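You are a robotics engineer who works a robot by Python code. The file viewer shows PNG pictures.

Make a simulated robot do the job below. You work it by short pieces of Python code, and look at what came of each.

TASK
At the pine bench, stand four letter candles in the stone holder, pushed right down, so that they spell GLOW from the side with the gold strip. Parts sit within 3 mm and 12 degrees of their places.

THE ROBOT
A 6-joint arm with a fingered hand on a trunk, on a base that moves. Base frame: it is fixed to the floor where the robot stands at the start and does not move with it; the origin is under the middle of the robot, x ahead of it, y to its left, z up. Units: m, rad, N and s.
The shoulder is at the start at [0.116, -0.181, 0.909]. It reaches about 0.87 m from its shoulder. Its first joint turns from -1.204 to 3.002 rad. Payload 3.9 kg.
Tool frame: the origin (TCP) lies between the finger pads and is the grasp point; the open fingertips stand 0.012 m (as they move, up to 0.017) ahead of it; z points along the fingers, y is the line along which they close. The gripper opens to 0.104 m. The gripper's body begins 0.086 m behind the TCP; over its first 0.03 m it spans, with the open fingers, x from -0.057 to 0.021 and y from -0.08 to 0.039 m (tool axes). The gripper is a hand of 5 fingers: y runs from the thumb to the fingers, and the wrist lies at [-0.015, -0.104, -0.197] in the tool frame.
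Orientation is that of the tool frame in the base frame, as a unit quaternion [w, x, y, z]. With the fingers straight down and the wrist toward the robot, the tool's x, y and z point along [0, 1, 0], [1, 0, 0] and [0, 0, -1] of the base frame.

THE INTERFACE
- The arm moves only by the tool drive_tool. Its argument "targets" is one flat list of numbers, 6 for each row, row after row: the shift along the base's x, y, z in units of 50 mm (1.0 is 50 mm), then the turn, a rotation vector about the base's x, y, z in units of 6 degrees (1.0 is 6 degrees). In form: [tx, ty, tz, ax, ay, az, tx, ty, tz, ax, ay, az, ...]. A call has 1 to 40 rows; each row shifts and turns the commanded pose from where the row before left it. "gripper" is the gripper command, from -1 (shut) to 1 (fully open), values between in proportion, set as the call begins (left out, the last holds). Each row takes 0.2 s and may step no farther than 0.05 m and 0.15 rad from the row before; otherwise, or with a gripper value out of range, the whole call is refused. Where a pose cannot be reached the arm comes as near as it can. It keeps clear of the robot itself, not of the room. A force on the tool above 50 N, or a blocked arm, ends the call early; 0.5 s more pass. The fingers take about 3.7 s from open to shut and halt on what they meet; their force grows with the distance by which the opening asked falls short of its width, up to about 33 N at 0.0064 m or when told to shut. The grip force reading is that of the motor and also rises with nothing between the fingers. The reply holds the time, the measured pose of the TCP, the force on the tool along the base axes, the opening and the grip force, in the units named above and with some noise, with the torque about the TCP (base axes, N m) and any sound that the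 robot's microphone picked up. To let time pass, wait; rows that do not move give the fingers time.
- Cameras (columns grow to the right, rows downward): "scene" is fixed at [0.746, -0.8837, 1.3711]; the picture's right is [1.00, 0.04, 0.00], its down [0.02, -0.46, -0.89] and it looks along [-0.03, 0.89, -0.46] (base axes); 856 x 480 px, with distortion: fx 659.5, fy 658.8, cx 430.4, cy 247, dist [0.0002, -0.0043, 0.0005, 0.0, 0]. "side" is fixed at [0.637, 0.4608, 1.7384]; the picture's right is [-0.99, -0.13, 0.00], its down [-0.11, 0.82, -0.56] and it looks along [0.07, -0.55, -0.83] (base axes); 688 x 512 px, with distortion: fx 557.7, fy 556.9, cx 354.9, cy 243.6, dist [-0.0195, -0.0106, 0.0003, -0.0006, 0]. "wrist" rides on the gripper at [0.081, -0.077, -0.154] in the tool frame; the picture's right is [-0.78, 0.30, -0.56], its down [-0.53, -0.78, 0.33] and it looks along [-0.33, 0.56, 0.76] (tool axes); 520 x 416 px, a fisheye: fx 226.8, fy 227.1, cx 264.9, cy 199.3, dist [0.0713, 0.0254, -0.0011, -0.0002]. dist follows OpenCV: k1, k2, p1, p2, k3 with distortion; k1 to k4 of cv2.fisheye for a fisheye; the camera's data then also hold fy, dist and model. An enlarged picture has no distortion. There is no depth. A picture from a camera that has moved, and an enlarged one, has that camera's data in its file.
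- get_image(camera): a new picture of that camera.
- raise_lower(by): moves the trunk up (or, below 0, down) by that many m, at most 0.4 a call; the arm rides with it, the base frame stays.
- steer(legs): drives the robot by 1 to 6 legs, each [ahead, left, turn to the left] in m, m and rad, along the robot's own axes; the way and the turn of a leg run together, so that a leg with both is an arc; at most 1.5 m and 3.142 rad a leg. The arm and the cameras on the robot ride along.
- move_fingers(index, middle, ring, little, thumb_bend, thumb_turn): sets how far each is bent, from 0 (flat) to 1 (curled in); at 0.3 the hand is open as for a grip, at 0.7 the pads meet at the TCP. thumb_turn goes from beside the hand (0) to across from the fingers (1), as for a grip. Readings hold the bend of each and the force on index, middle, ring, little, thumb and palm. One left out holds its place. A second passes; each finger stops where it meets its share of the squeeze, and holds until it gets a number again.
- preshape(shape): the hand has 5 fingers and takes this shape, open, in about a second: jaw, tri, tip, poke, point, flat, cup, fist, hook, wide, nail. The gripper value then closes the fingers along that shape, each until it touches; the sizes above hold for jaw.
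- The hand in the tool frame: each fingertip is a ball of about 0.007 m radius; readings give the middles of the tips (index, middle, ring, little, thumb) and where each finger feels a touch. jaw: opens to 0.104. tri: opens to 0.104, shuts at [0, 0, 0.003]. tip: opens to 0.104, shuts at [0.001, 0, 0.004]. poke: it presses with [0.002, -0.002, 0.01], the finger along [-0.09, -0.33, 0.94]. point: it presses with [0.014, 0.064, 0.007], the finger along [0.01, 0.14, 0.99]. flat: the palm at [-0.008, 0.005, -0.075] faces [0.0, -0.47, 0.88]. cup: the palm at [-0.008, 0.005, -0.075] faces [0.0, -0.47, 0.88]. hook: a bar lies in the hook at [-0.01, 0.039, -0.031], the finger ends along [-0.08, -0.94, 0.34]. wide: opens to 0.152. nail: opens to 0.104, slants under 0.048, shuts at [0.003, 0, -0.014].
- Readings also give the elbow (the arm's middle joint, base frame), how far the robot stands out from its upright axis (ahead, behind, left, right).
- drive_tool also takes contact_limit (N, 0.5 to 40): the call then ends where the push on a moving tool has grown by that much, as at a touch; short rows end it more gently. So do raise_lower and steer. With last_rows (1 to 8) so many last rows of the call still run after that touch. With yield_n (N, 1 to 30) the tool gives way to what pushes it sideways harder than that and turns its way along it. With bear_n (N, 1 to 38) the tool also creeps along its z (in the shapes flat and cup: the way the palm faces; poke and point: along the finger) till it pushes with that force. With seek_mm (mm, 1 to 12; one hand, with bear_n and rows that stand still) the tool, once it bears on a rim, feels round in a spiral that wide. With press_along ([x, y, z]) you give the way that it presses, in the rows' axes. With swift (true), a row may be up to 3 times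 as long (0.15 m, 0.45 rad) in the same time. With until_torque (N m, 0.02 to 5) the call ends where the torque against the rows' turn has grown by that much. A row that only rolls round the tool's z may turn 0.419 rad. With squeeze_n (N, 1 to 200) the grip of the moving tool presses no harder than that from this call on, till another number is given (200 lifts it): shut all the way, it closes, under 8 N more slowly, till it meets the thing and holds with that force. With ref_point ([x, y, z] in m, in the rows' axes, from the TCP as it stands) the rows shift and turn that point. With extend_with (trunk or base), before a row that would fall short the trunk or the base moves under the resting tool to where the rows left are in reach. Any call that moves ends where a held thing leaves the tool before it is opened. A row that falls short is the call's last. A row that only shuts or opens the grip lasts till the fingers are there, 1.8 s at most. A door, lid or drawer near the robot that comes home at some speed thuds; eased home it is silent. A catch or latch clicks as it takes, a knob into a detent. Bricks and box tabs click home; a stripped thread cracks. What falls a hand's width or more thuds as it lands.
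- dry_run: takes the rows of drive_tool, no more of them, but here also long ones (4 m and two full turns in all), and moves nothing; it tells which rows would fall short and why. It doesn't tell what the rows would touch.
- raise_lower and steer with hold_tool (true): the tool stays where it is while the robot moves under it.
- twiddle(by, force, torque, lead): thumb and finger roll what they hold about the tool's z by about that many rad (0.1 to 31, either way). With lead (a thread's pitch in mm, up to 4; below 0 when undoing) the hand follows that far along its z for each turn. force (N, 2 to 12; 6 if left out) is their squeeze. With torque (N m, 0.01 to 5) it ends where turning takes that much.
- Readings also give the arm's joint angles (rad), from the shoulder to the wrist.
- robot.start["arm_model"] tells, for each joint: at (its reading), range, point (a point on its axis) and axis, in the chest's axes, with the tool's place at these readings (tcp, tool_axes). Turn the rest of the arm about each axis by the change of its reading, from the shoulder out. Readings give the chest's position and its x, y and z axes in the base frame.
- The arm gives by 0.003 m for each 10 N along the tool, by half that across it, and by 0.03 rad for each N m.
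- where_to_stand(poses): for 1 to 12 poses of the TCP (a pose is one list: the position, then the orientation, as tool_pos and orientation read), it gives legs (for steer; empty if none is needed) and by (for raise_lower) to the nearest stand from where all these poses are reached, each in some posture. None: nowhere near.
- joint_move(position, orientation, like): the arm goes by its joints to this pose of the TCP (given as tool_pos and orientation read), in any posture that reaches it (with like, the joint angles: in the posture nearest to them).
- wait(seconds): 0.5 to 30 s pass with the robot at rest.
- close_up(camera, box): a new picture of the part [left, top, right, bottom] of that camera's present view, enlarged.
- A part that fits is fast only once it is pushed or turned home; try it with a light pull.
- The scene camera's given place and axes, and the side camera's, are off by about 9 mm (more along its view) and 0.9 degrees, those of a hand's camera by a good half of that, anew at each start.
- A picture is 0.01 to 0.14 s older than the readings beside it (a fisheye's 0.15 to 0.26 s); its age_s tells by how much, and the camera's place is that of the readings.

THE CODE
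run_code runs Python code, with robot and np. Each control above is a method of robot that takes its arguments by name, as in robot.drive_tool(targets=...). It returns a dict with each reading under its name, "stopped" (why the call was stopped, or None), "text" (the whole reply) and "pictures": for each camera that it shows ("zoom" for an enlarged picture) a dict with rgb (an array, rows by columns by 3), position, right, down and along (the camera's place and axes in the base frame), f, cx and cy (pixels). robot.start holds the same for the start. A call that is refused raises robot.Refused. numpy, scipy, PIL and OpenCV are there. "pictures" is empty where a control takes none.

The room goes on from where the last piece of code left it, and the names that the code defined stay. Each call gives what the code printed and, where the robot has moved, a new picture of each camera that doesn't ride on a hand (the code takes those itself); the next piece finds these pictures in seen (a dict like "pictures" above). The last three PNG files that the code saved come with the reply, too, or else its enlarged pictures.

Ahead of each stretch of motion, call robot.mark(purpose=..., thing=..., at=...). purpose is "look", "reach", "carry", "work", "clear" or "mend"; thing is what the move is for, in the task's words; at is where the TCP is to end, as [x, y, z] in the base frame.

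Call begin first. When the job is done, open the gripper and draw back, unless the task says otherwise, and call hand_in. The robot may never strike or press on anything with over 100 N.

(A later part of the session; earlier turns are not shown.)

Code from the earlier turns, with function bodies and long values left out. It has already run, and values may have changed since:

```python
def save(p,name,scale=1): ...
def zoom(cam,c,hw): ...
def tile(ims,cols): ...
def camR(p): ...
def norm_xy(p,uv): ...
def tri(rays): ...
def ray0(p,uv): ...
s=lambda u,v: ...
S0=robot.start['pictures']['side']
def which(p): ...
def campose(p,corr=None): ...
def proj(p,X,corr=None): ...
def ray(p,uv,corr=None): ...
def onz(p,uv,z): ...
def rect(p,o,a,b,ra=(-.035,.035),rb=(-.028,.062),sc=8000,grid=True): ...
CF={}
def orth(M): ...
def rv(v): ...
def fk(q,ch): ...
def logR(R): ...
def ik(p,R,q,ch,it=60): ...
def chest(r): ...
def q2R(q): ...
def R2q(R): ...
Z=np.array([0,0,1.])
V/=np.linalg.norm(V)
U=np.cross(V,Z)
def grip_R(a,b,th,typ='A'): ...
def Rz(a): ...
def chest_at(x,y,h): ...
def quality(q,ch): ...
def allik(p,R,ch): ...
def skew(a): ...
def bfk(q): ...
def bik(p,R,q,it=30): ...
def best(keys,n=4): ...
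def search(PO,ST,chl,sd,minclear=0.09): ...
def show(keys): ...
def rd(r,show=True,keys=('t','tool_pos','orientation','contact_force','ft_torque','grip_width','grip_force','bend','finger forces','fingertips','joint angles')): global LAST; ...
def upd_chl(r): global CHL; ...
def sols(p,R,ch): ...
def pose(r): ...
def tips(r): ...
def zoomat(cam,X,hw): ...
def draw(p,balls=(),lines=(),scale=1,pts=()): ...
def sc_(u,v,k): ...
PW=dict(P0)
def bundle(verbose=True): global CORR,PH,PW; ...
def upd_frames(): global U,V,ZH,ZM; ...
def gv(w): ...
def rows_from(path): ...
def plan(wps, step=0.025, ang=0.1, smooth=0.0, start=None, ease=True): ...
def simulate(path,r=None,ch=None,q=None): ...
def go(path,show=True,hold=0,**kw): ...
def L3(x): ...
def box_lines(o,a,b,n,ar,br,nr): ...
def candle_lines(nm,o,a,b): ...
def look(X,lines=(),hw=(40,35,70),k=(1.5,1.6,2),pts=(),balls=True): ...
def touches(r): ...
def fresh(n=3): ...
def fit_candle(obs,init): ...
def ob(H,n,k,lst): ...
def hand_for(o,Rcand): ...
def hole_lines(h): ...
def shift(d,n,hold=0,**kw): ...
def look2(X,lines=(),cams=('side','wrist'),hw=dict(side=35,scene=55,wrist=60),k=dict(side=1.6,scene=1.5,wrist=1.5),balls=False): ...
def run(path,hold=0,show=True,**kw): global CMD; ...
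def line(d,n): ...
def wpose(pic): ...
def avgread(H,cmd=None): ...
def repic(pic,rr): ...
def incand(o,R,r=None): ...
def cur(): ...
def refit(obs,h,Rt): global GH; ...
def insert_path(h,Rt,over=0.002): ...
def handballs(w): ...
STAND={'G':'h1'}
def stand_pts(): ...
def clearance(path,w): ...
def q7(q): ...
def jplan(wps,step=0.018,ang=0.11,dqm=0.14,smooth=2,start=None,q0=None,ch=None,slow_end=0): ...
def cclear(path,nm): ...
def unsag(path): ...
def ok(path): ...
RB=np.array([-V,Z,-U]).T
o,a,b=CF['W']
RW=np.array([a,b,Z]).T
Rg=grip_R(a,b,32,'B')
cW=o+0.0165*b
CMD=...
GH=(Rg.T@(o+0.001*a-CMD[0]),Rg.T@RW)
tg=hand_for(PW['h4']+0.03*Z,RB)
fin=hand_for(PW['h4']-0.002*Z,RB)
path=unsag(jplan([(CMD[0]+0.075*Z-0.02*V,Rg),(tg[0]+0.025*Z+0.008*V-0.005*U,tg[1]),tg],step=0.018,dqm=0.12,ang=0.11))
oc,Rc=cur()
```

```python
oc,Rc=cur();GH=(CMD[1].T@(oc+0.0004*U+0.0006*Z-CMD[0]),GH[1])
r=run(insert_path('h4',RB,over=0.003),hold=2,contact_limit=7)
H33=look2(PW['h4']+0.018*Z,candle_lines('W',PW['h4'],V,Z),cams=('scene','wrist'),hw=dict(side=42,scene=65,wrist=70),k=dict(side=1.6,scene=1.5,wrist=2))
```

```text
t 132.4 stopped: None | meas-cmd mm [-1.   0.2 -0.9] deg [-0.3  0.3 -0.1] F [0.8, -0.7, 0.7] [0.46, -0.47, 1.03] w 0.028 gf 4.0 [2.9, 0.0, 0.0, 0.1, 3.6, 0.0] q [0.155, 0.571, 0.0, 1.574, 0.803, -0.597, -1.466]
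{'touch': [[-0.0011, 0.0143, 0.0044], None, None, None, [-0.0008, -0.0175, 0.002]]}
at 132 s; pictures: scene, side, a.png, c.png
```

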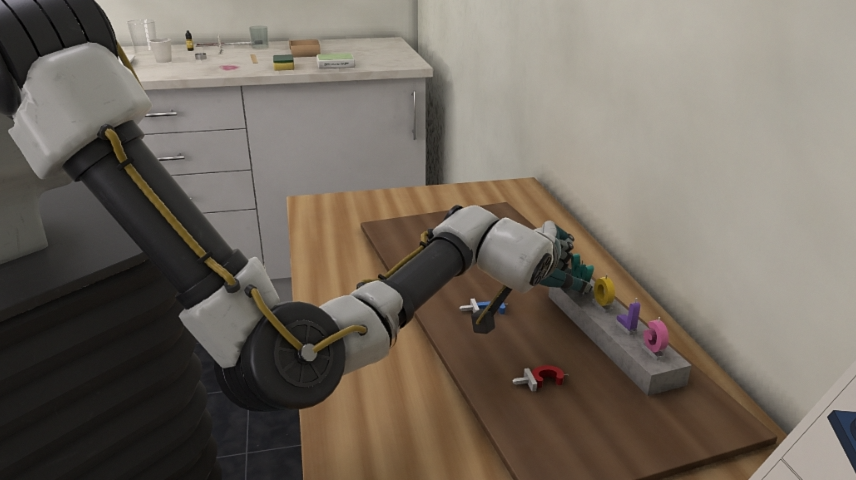

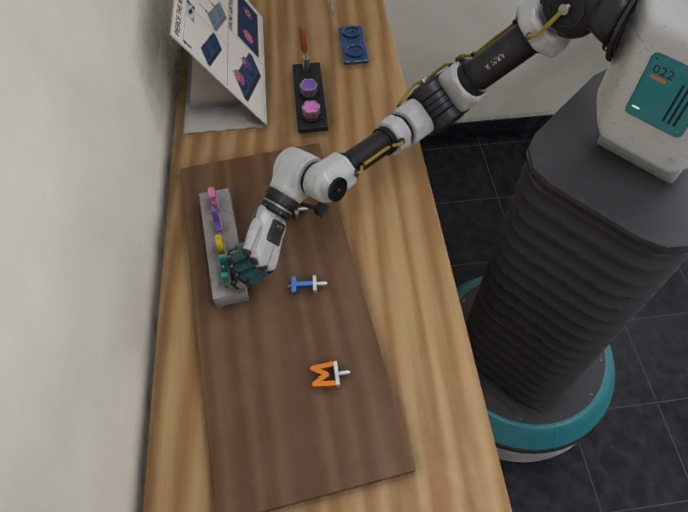

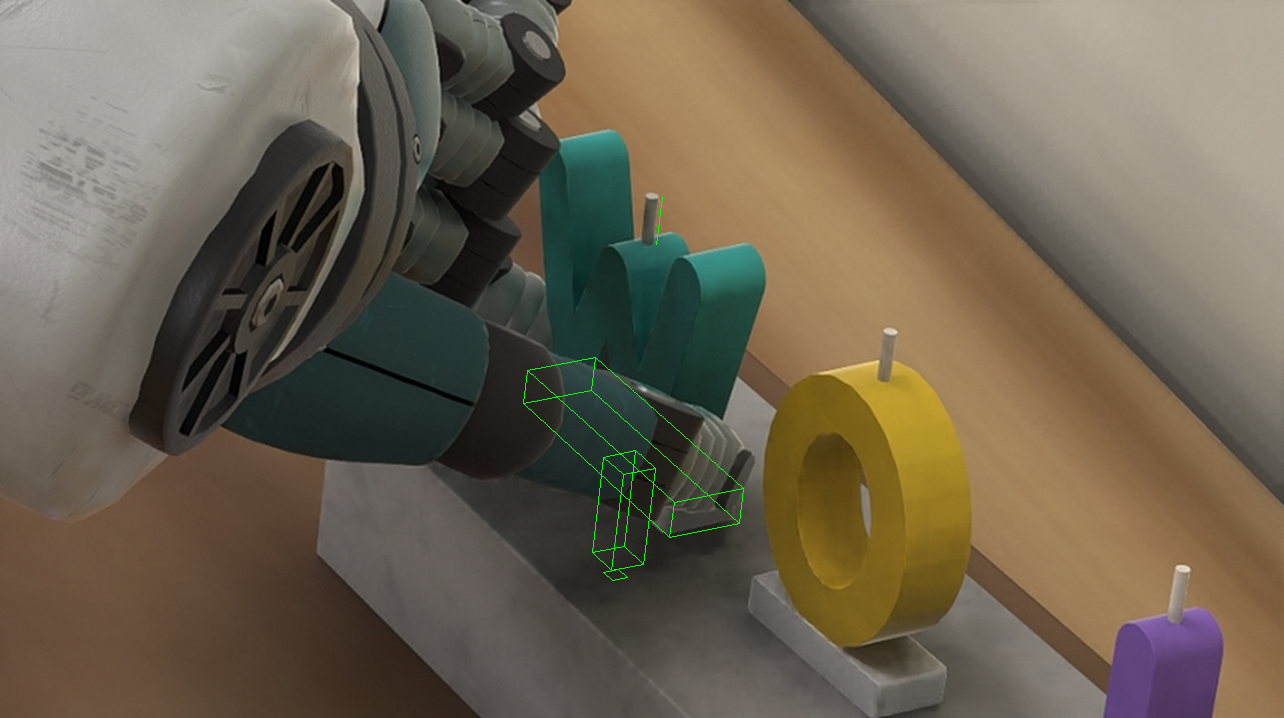

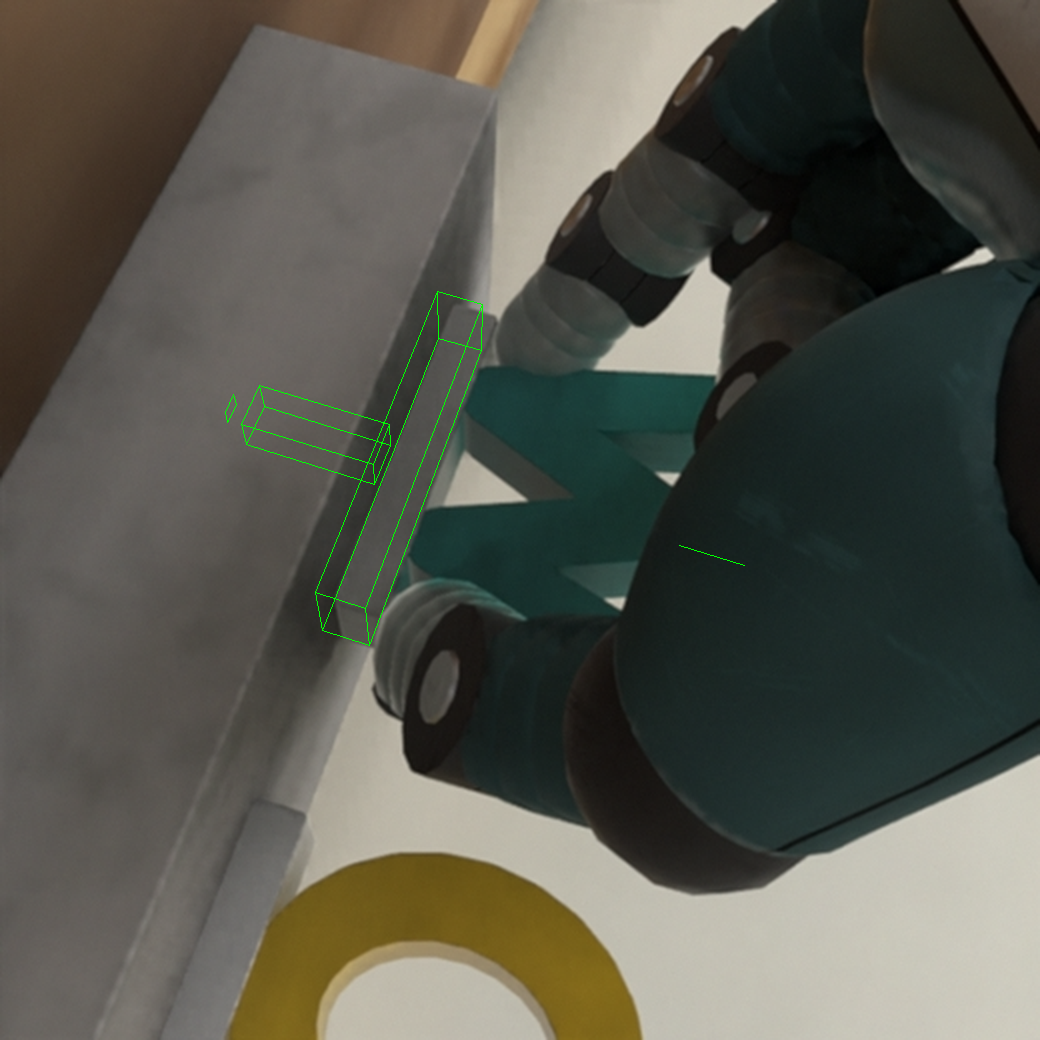

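```python
STAND['W']='h4'
robot.mark(purpose='work',thing='letter candle W, pushed right down',at=L3(CMD[0]-0.002*Z))
r=run(line([0,0,-0.002],2),hold=2,contact_limit=6)
st=[CMD[0]+0.004*Z,CMD[1]];end=(st[0]-0.13*U+0.10*Z+0.03*V,st[1])
path=plan([(st[0]-0.03*U+0.005*Z,st[1]),end],step=0.016,smooth=1.5,start=st)
o_=simulate(path);clearance(path,0.042);assert ok(path) and min(x[2] for x in o_)>0.04
robot.mark(purpose='clear',thing='letter candle W',at=L3(end[0]))
r=run(line([0,0,0.004],3),gripper=gv(0.042))
r=run(path,hold=1)
Ls=sum([candle_lines(n,PW[h],V,Z) for n,h in STAND.items()],[]);cen=(PW['h2']+PW['h3'])/2+0.02*Z
HF=look2(cen,Ls,cams=('scene','side'),hw=dict(side=95,scene=115,wrist=130),k=dict(side=1.8,scene=1.8,wrist=2))
HF['c']=robot.get_image(camera='wrist')['pictures']['wrist'];save(HF['c'],'c.png',2)
```

```text
t 133.7 stopped: None | meas-cmd mm [ 0.5 -0.4 -0.1] deg [-0.1  0.2 -0.1] F [0.6, 0.3, 2.6] [0.55, -0.55, 2.94] w 0.0254 gf 9.1 [8.0, 0.1, 0.0, 0.0, 8.6, 0.0] q [0.155, 0.571, 0.0, 1.571, 0.808, -0.592, -1.471]
{'touch': [[0.0, 0.0143, 0.0039], None, None, None, [-0.0001, -0.0185, 0.0024]]}
rows 13 max err 0.0001 minsv 0.084 margin 0.31 min z of joints [0.993 0.983 0.999 0.975] max nb [0.475 0.56  0.756 0.788] end q [-0.13  0.63  0.    2.2   0.38 -0.83 -0.92] max dq 0.06
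clear mm: {'candles': (np.float64(2.7), (0, 17)), 'holder': (np.float64(6.8), (0, 17)), 'mat': (np.float64(42.8), (0, 15)), 'wall': (np.float64(131.4), (0, 17))}
every row is in reach
t 134.8 stopped: None | meas-cmd mm [-0.7  1.2 -0.2] deg [-0.1  0.4 -0.1] F [0.1, -0.3, -0.3] None w 0.0435 gf 0.0 [0.0, 0.0, 0.1, 0.0, 0.1, 0.0] q [0.157, 0.572, 0.0, 1.578, 0.803, -0.6, -1.461]
t 138.7 stopped: None | meas-cmd mm [ 0.4  1.  -1.1] deg [-0.1  0.4 -0.1] F [-1.0, 0.1, -0.3] None w 0.0434 gf 0.0 [0.0, 0.1, 0.0, 0.2, 0.0, 0.1] q [-0.134, 0.621, 0.0, 2.21, 0.377, -0.838, -0.913]
at 139 s; pictures: scene, side, a.png, b.png, c.png
```

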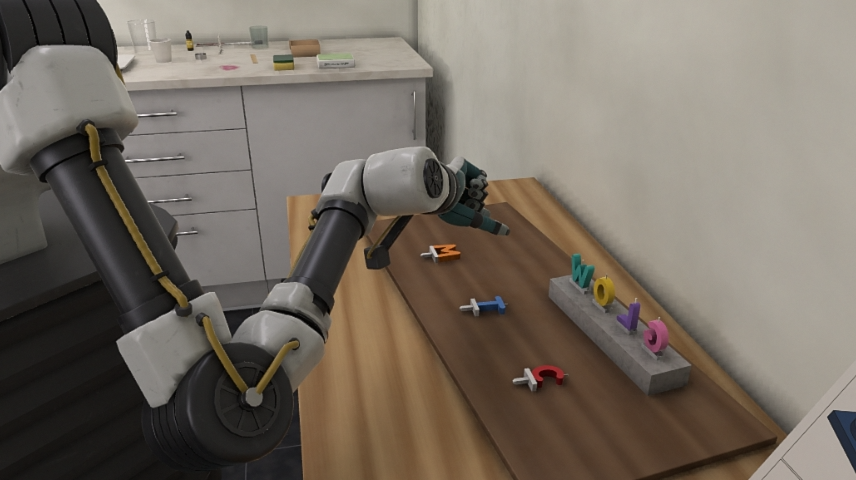

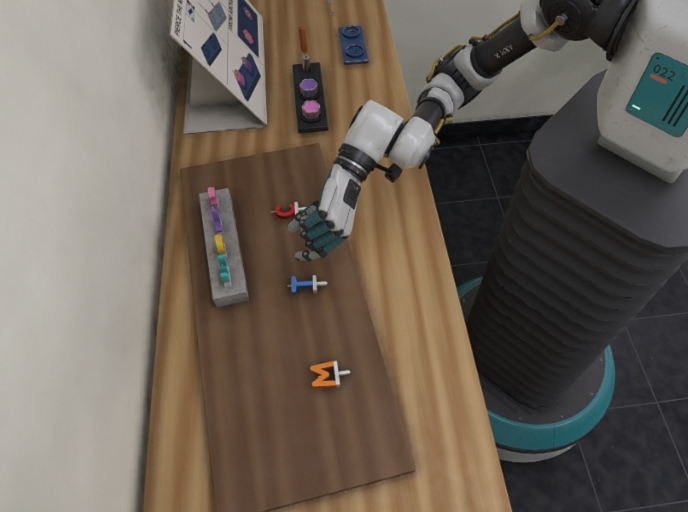

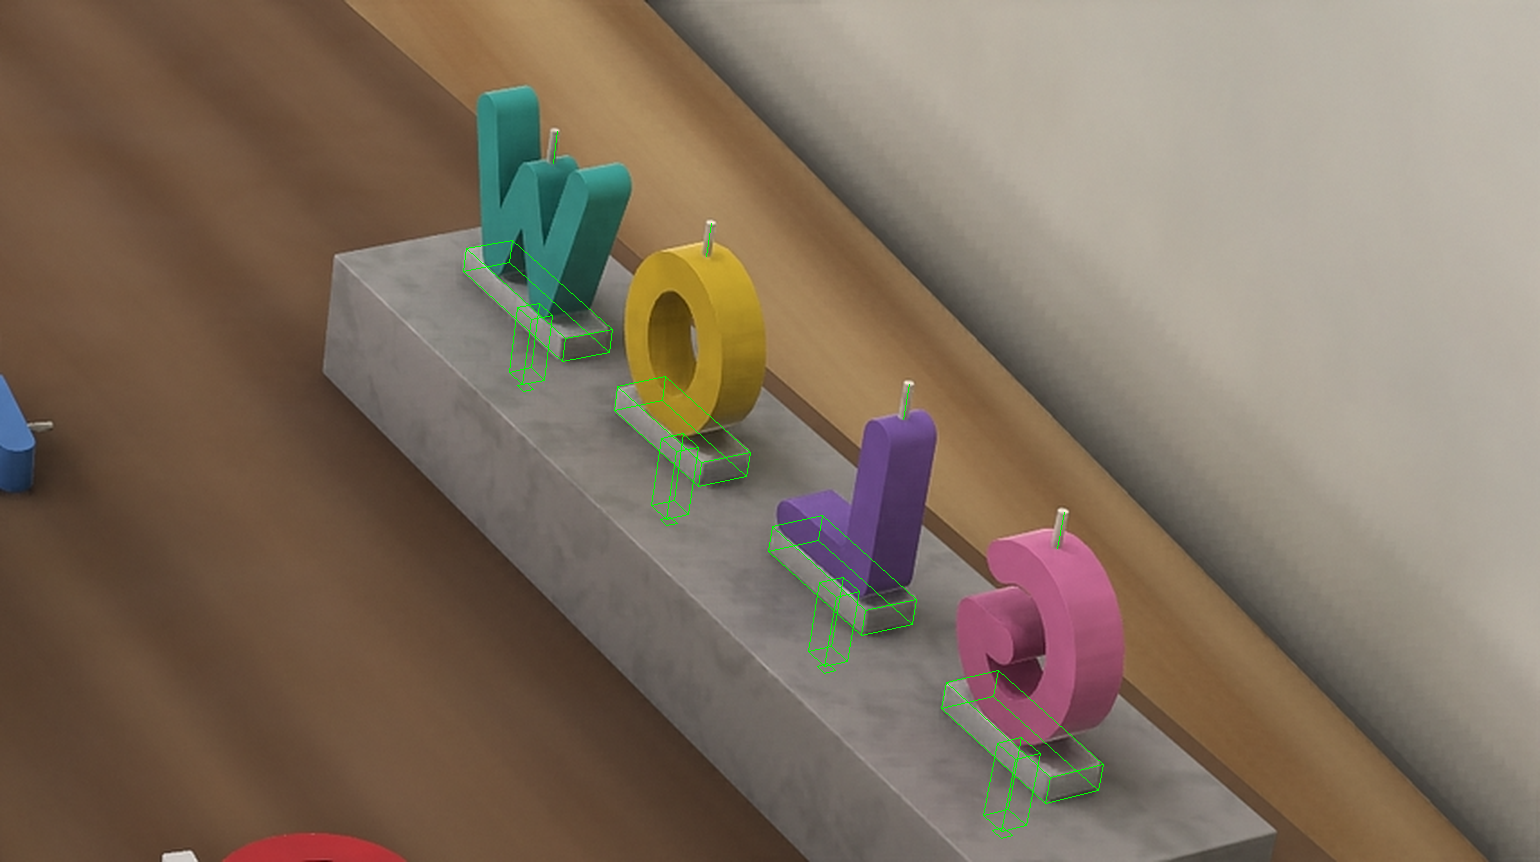

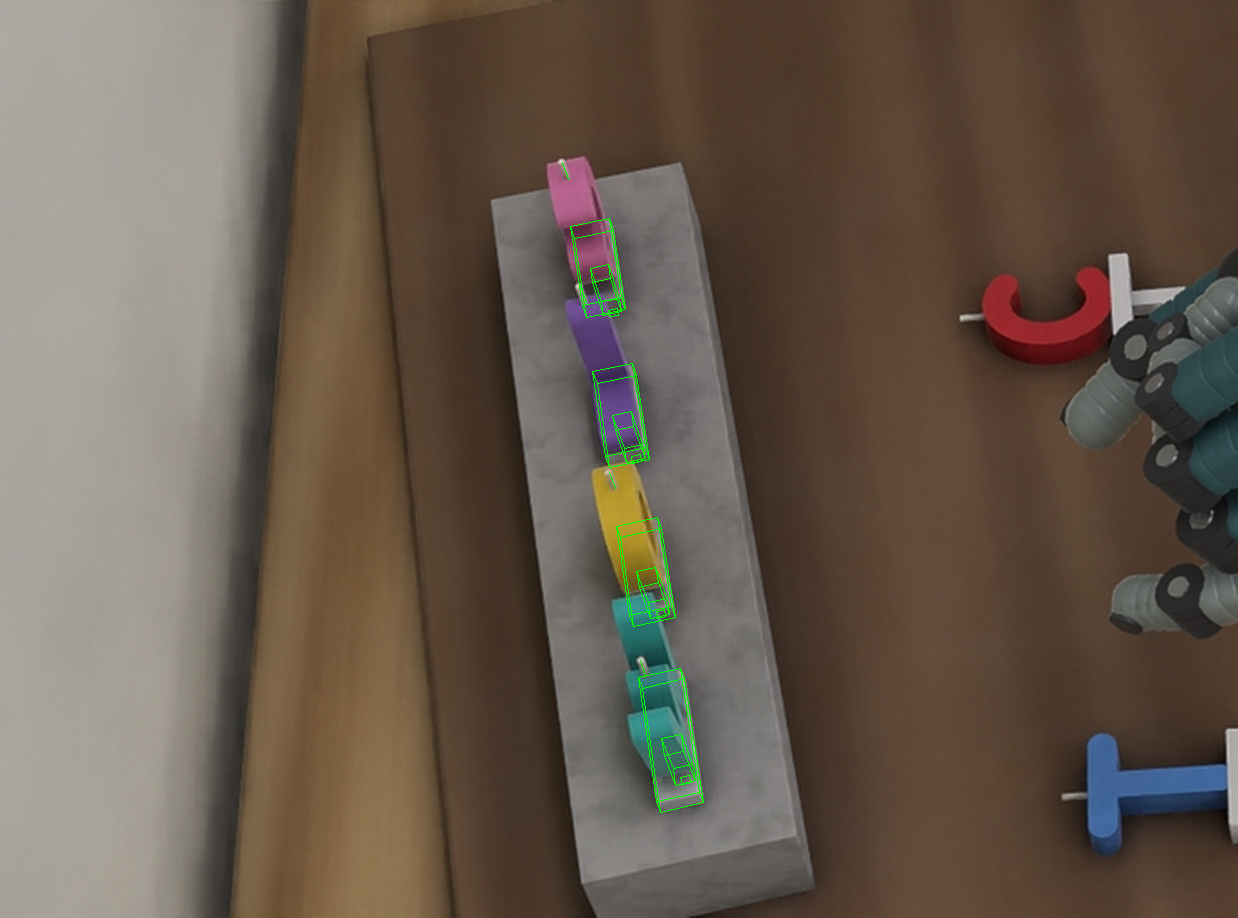

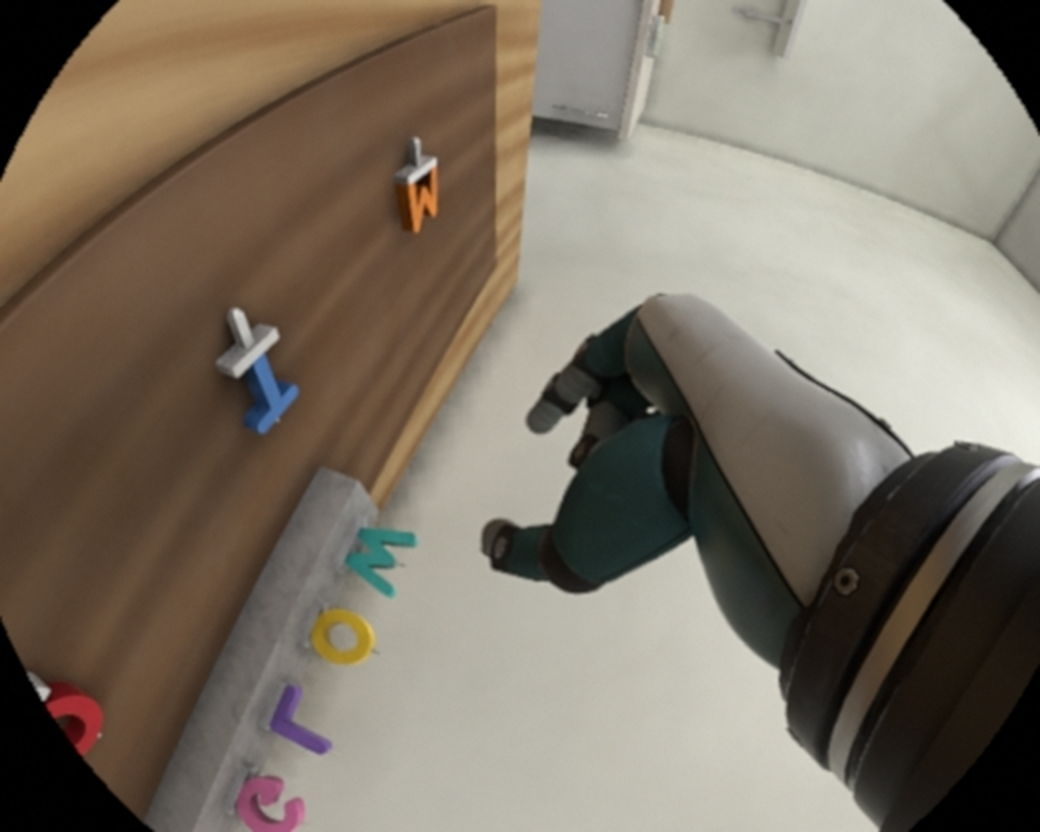

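Request:
hand_in()

```text
Handed in.
```

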